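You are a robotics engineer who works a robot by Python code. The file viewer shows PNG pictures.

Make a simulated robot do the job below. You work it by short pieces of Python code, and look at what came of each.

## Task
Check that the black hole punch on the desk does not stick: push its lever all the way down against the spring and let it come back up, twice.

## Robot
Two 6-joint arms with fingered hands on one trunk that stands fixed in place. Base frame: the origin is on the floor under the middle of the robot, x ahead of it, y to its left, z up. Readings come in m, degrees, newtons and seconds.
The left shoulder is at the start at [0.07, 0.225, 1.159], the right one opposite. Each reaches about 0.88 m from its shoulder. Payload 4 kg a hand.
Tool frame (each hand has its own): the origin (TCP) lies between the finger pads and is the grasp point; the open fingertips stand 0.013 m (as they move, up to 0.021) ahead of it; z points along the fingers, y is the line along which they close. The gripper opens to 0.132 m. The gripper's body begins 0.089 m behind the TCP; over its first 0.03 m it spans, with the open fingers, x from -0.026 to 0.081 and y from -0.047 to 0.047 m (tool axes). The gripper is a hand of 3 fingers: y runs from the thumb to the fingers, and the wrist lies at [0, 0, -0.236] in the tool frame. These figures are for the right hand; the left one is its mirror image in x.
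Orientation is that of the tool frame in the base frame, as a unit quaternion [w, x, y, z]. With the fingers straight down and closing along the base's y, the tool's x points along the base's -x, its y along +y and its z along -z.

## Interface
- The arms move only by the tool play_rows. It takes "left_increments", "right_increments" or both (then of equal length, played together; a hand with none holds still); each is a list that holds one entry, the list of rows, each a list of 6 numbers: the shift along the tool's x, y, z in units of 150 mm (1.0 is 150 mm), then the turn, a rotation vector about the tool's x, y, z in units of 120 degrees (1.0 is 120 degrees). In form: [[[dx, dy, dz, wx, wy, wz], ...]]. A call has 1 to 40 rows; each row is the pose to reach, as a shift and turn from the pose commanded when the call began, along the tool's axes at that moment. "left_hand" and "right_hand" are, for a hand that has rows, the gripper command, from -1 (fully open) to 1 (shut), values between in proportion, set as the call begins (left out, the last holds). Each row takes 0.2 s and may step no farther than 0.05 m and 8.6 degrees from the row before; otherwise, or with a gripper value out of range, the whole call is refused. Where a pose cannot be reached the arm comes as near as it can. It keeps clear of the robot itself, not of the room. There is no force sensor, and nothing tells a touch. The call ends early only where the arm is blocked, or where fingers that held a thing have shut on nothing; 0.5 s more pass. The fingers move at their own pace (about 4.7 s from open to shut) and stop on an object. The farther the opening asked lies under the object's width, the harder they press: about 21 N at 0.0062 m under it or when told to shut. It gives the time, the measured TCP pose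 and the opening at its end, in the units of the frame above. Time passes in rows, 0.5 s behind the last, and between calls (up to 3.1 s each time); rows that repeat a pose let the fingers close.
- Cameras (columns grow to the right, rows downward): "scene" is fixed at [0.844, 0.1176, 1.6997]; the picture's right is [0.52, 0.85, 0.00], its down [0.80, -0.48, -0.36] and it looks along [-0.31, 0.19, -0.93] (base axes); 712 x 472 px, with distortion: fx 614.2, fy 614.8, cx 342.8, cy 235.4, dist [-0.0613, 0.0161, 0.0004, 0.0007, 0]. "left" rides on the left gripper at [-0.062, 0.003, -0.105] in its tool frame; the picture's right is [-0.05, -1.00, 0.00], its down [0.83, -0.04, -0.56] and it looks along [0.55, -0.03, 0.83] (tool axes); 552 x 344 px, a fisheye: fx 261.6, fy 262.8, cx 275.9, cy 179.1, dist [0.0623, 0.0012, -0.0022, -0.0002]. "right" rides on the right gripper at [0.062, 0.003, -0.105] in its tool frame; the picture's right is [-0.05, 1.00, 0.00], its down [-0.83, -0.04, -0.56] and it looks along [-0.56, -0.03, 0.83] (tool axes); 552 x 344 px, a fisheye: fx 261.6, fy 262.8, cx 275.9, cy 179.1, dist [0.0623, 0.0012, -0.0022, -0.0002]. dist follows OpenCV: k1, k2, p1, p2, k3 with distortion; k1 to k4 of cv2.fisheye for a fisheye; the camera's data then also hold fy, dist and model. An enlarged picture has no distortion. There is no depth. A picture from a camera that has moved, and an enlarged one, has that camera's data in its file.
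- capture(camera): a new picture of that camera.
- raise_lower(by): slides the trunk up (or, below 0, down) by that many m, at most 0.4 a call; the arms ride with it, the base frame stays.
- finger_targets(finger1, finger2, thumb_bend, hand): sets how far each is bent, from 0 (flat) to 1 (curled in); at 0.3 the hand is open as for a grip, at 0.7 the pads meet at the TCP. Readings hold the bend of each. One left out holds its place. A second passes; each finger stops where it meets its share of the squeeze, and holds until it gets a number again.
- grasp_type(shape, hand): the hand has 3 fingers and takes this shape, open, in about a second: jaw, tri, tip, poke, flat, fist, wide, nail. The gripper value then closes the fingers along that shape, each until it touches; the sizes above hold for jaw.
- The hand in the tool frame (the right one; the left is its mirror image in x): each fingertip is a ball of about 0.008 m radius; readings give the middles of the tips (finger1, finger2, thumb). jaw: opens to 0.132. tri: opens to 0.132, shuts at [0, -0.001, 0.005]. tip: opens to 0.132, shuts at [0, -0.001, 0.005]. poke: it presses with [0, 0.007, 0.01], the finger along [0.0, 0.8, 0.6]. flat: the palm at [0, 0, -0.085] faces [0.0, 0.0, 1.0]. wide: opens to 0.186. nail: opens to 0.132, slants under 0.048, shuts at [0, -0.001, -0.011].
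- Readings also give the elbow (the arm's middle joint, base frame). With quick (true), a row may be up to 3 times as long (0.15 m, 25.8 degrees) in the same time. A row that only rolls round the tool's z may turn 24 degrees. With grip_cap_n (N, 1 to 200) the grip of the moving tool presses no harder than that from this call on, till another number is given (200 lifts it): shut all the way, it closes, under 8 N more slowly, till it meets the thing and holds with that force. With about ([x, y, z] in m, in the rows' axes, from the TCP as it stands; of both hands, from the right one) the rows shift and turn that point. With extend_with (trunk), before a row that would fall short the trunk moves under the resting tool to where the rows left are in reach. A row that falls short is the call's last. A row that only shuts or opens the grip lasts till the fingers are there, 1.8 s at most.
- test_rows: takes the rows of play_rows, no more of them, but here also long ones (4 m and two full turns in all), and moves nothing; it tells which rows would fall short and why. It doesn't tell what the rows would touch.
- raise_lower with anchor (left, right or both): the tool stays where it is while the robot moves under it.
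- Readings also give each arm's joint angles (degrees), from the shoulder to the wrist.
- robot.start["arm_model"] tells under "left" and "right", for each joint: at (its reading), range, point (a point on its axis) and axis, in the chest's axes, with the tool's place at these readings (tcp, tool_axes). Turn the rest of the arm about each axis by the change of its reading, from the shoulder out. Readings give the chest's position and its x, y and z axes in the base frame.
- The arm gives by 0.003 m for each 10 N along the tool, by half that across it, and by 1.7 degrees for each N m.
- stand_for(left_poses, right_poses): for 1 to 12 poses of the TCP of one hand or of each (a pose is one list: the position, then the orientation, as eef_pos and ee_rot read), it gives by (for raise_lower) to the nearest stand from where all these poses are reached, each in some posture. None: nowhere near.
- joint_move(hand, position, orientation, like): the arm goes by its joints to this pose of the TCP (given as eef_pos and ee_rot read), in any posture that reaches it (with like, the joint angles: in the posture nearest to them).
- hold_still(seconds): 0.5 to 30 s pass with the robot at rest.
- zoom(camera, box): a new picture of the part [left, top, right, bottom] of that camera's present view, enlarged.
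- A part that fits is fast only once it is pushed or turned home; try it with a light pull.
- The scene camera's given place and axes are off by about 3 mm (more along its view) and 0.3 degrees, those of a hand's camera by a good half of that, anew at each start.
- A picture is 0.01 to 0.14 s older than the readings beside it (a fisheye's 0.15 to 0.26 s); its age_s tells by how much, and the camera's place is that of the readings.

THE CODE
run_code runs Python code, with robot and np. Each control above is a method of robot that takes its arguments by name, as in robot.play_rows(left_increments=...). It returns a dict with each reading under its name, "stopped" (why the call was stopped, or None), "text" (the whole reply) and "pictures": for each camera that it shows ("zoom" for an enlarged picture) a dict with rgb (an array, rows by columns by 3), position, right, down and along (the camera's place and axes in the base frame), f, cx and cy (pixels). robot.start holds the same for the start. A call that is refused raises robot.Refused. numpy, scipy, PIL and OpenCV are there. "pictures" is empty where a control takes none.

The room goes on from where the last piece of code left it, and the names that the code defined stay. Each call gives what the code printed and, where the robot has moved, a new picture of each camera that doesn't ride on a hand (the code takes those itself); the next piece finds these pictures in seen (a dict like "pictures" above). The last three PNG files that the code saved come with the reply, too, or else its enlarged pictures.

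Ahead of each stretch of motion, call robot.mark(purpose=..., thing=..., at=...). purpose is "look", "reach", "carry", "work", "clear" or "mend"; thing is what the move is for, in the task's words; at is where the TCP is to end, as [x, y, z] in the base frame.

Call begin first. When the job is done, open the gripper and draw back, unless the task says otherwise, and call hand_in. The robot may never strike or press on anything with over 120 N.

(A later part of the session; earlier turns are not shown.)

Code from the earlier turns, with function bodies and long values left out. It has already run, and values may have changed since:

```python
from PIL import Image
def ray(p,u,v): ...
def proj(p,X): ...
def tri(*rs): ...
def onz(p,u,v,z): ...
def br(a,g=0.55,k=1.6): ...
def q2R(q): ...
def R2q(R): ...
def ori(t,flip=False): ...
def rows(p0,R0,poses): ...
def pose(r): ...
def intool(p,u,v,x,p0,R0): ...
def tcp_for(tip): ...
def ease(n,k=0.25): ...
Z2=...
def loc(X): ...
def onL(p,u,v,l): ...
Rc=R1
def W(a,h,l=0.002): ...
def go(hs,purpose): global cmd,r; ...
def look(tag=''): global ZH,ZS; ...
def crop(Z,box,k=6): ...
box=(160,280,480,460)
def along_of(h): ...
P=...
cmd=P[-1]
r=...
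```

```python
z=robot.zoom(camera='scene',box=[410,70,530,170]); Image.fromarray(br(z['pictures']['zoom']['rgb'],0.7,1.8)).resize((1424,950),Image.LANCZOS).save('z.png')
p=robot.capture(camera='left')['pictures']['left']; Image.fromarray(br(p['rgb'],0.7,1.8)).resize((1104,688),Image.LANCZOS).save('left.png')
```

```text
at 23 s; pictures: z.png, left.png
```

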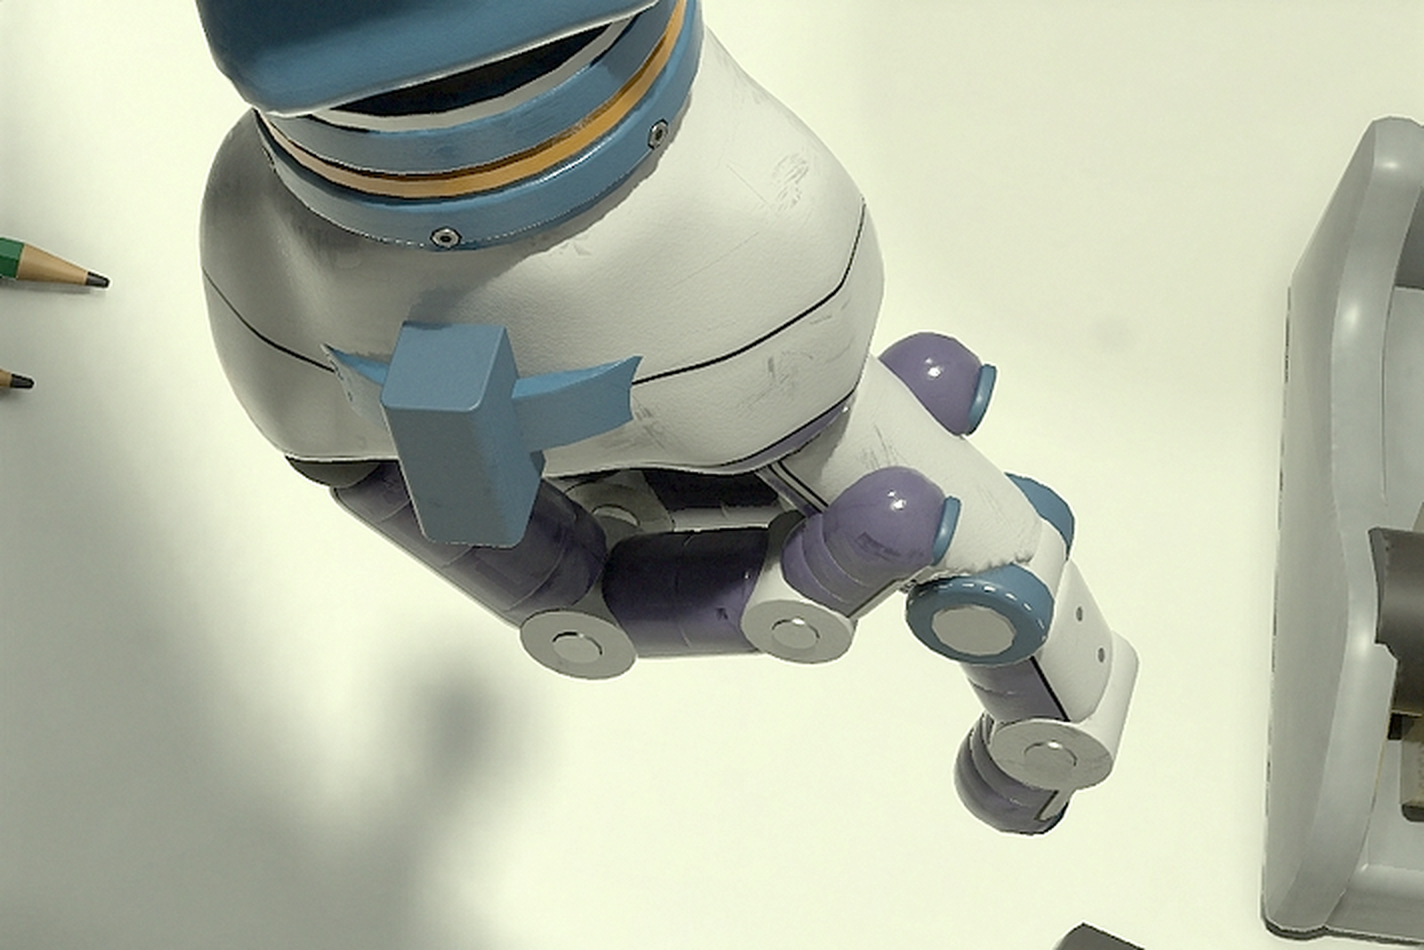

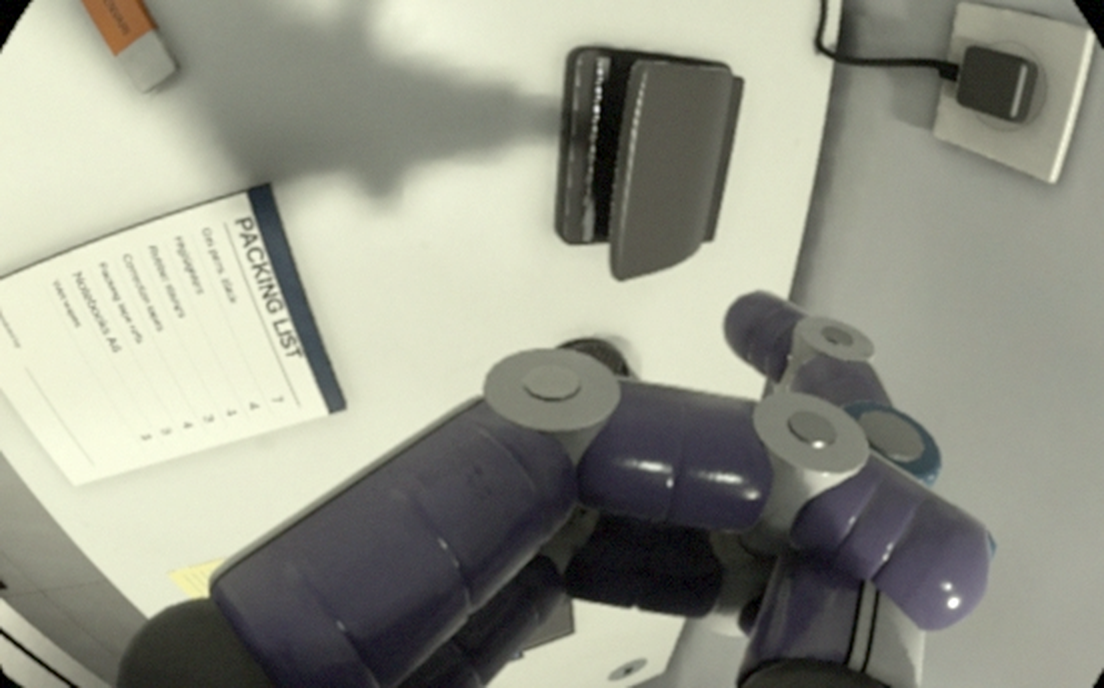

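```python
robot.mark(purpose='mend',thing='left hand fingers caught on the thumb',at=[float(x) for x in cmd])
r=robot.finger_targets(finger1=0.1,finger2=0.1,thumb_bend=0.0,hand='left'); print(r['stopped'],r['left_bend'],r['left_fingertips'],r['left_width'])
p=robot.capture(camera='left')['pictures']['left']; Image.fromarray(br(p['rgb'],0.7,1.8)).resize((1104,688),Image.LANCZOS).save('left.png')
```

```text
None [1.0, 1.0, 0.06] [[-0.0119, -0.0478, -0.0805], [0.0125, -0.0482, -0.0798], [0.0002, -0.0878, -0.0056]] 0.071
at 24 s; pictures: scene, left.png
```

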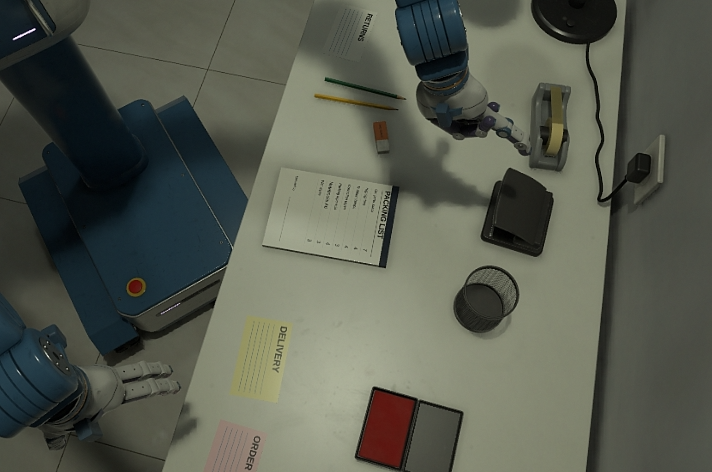

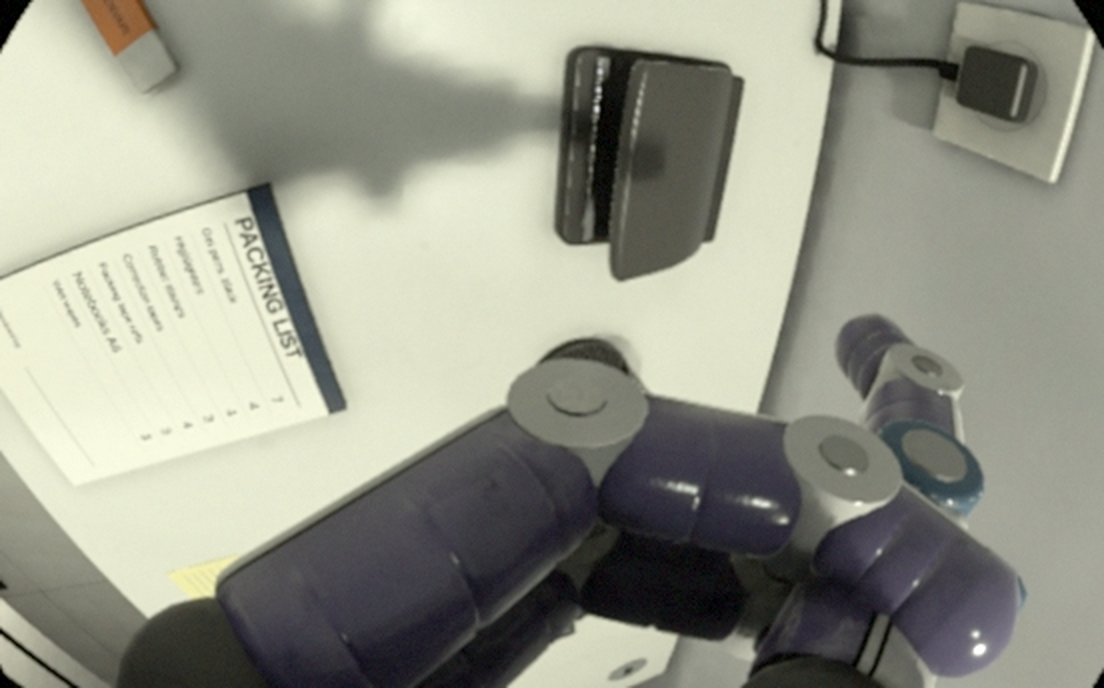

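```python
p=robot.capture(camera='left')['pictures']['left']; Image.fromarray(br(p['rgb'],0.7,1.8)).resize((1104,688),Image.LANCZOS).save('left.png')
z=robot.zoom(camera='scene',box=[420,70,540,170]); Image.fromarray(br(z['pictures']['zoom']['rgb'],0.7,1.8)).resize((1424,950),Image.LANCZOS).save('z.png')
```

```text
at 24 s; pictures: left.png, z.png
```

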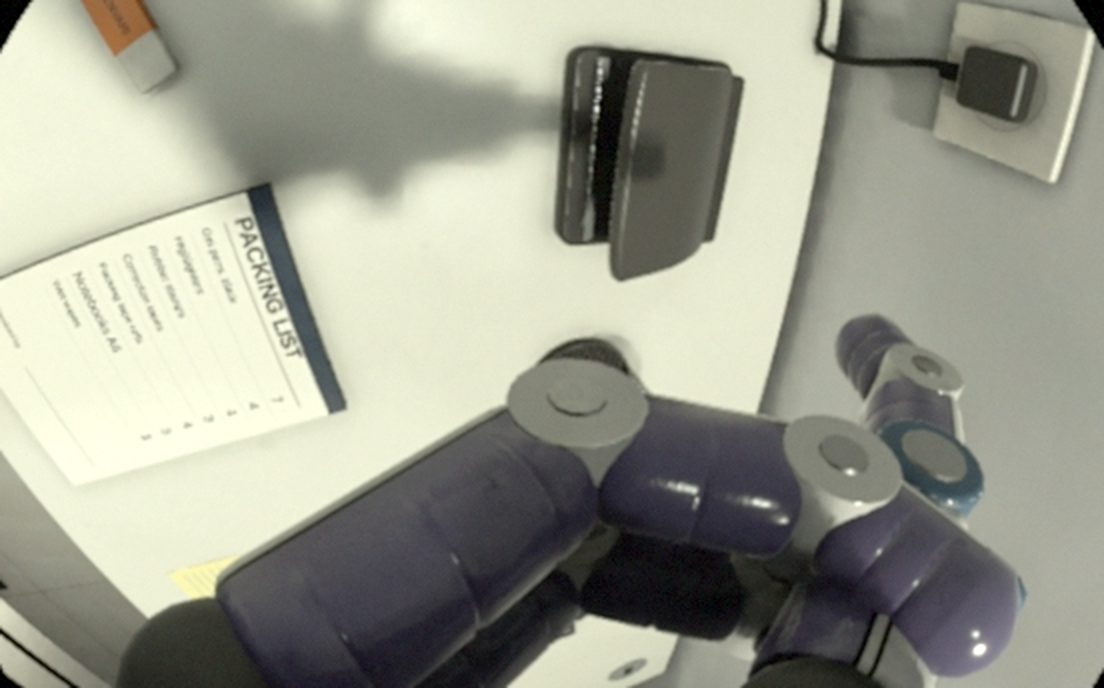

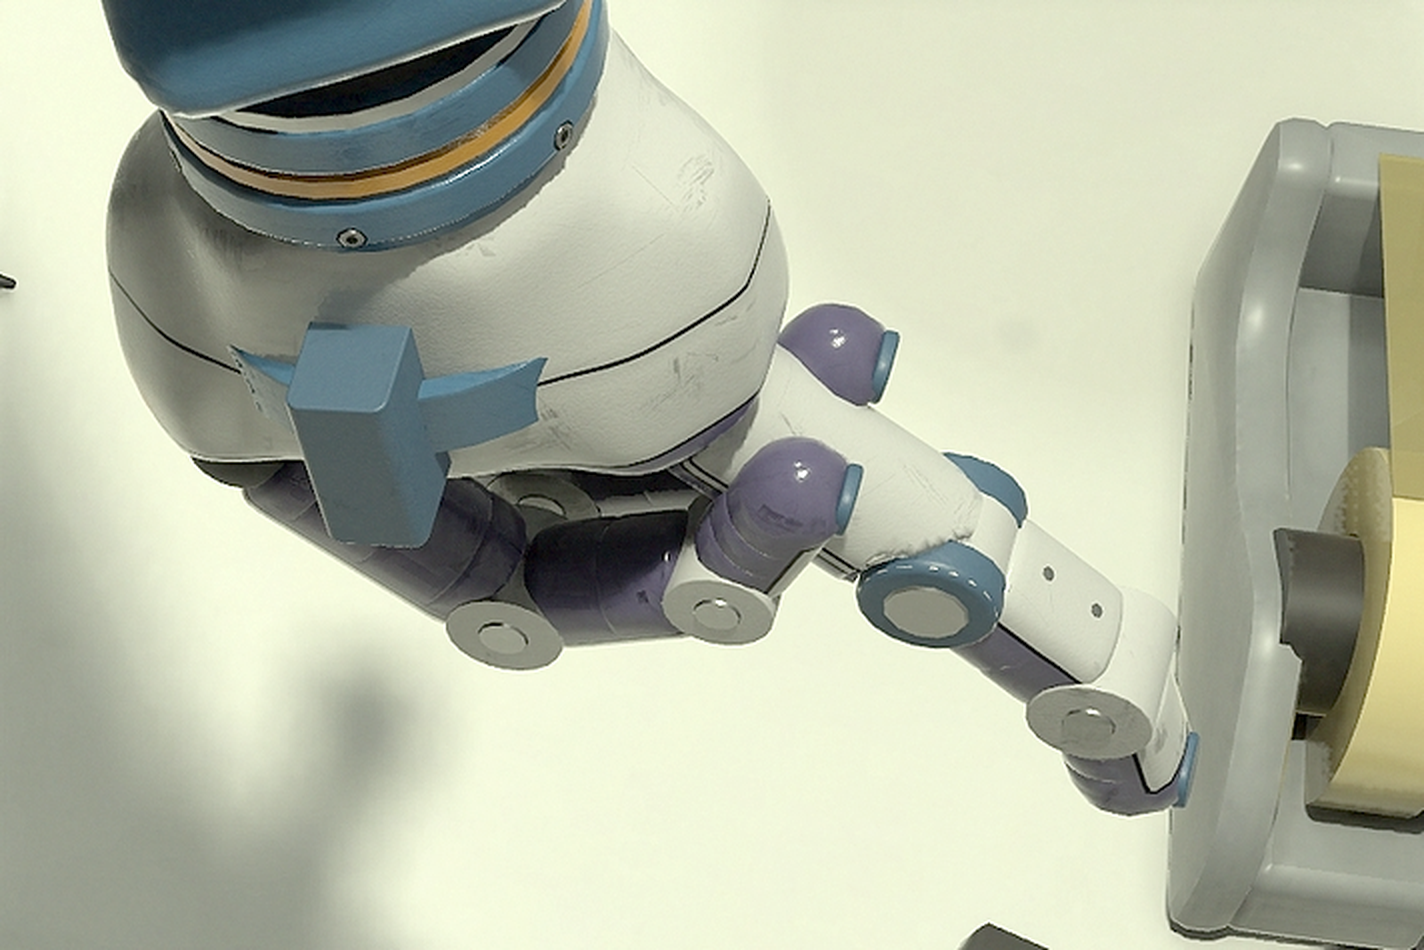

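```python
r=robot.finger_targets(finger1=1.0,finger2=1.0,thumb_bend=0.0,hand='left'); print(r['stopped'],r['left_bend'],r['left_fingertips'],r['left_width'])
p=robot.capture(camera='left')['pictures']['left']; Image.fromarray(br(p['rgb'],0.7,1.8)).resize((1104,688),Image.LANCZOS).save('left.png')
```

```text
None [1.0, 1.0, 0.12] [[-0.0124, -0.0441, -0.081], [0.0122, -0.0443, -0.0811], [0.0005, -0.0889, -0.0036]] 0.0748
at 25 s; pictures: scene, left.png
```

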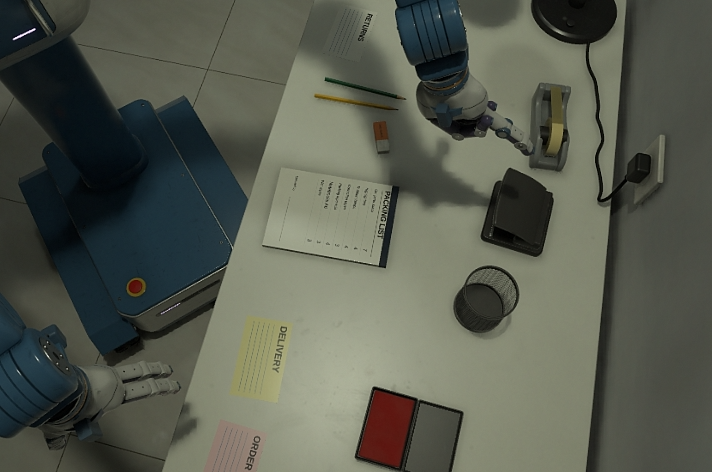

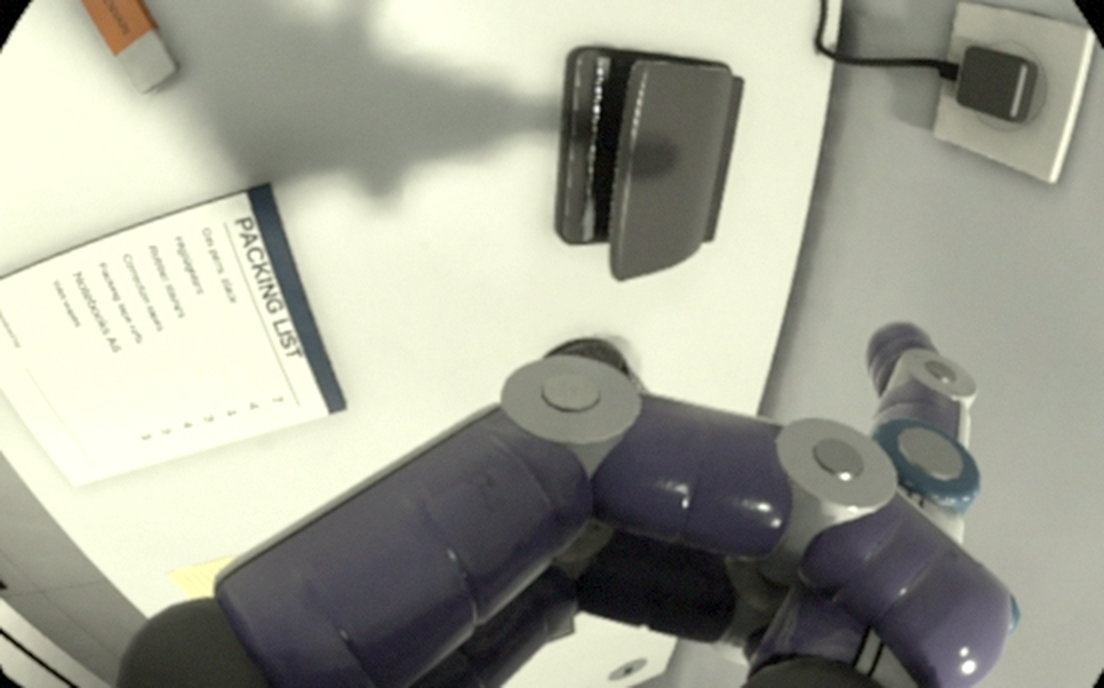

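```python
r=robot.finger_targets(finger1=0.2,finger2=0.2,thumb_bend=0.95,hand='left'); print(r['stopped'],r['left_bend'],r['left_fingertips'],r['left_width'])
p=robot.capture(camera='left')['pictures']['left']; Image.fromarray(br(p['rgb'],0.7,1.8)).resize((1104,688),Image.LANCZOS).save('left.png')
```

```text
None [1.0, 1.0, 0.25] [[-0.0113, -0.041, -0.0741], [0.0119, -0.0407, -0.0742], [0.0005, -0.0407, 0.0126]] 0.0725
at 26 s; pictures: scene, left.png
```

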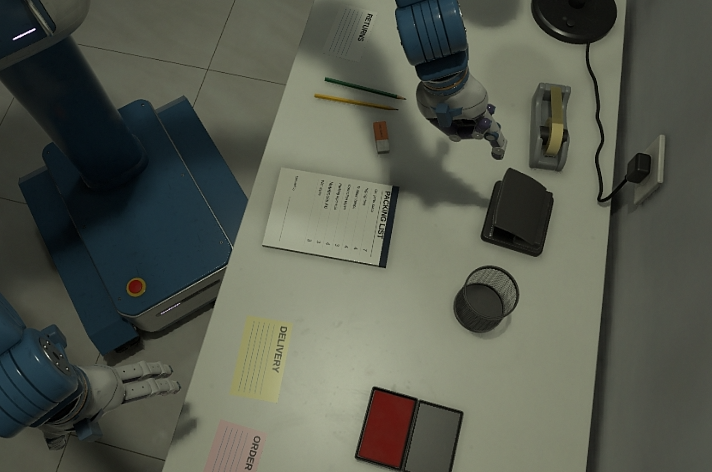

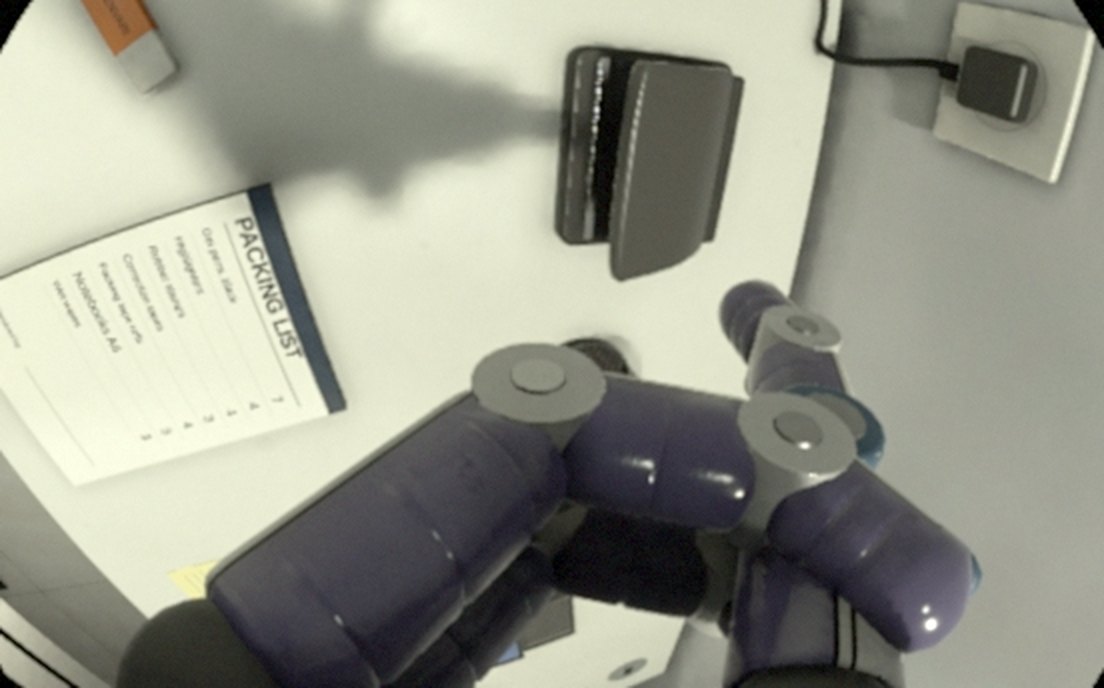

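```python
r=robot.grasp_type(shape='jaw',hand='left'); print(r['stopped'],r['left_bend'],r['left_fingertips'],r['left_width'],r['left_eef_pos'])
look()
```

```text
None [1.0, 1.0, 0.31] [[-0.0118, -0.0453, -0.0644], [0.0121, -0.0452, -0.0641], [-0.0006, -0.0438, 0.0116]] 0.0579 [0.5607, 0.5031, 0.915]
at 29 s; pictures: scene, z.png, left.png
```

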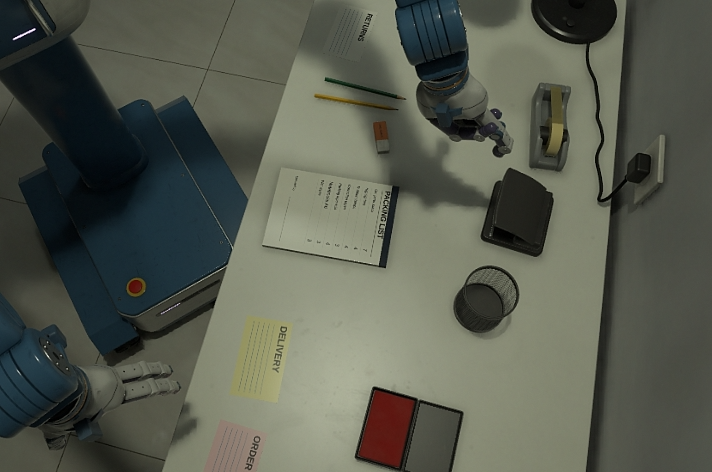

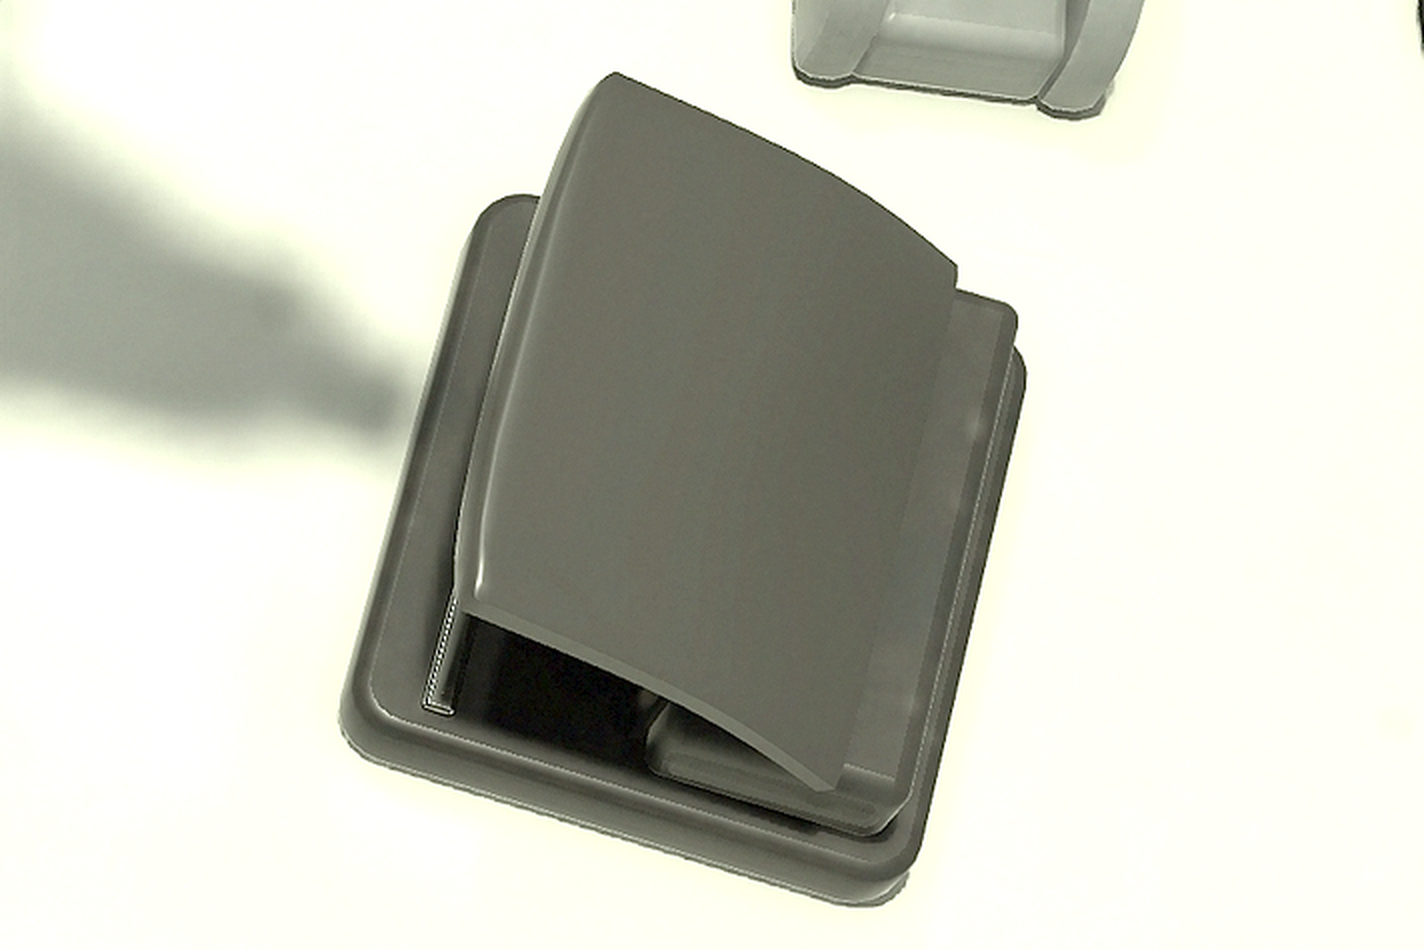

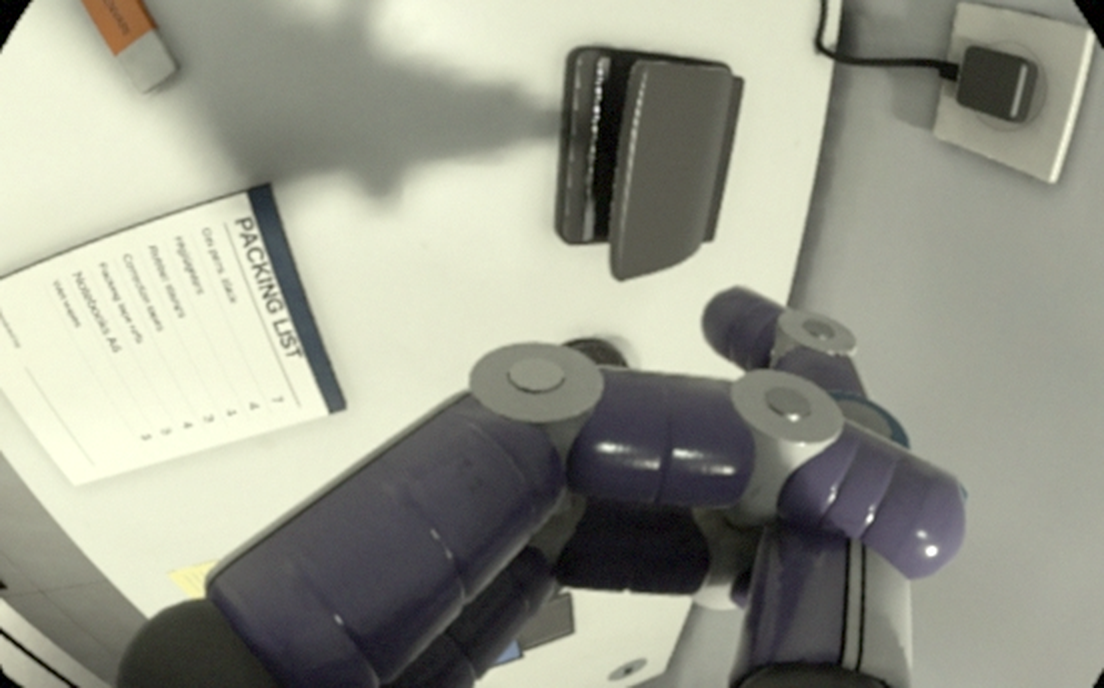

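```python
p=robot.capture(camera='left')['pictures']['left']; Image.fromarray(br(p['rgb'],0.7,1.8)).resize((1104,688),Image.LANCZOS).save('left.png')
print(robot.test_rows(left_increments=[[[0,0,0,0,0,0]]])['text'])
```

```text
every row is in reach
left fingertips at the last pose, as now bent (base frame): [[0.569, 0.529, 0.994], [0.585, 0.51, 0.994], [0.596, 0.534, 0.928]]
at 32 s; pictures: scene, left.png
```

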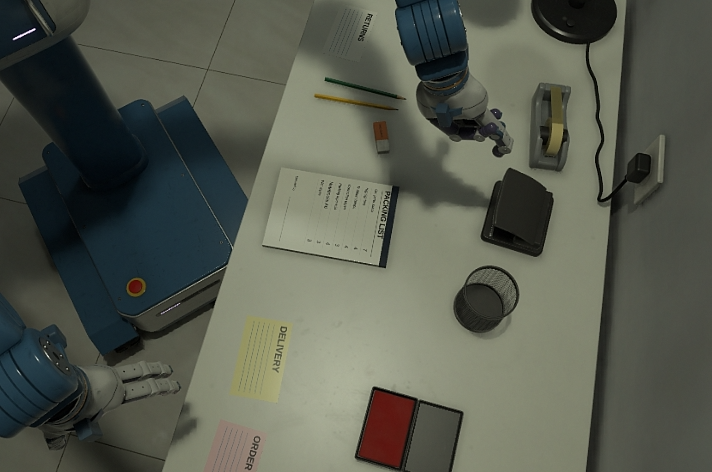

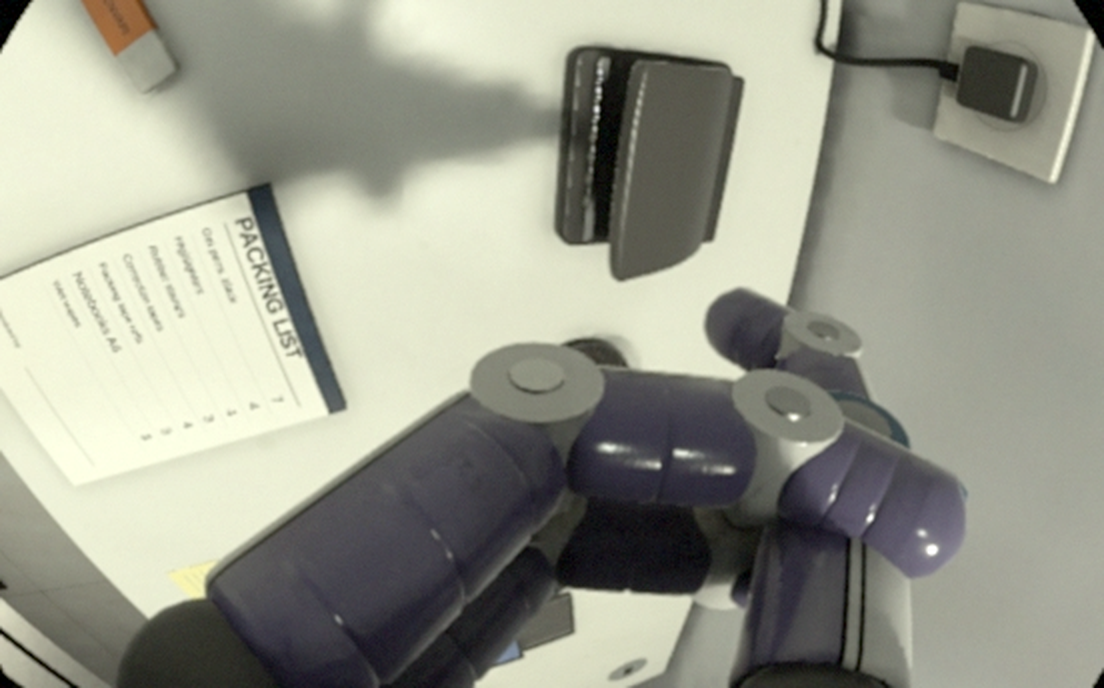

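Request:
hand_in()

```text
Handed in.
```

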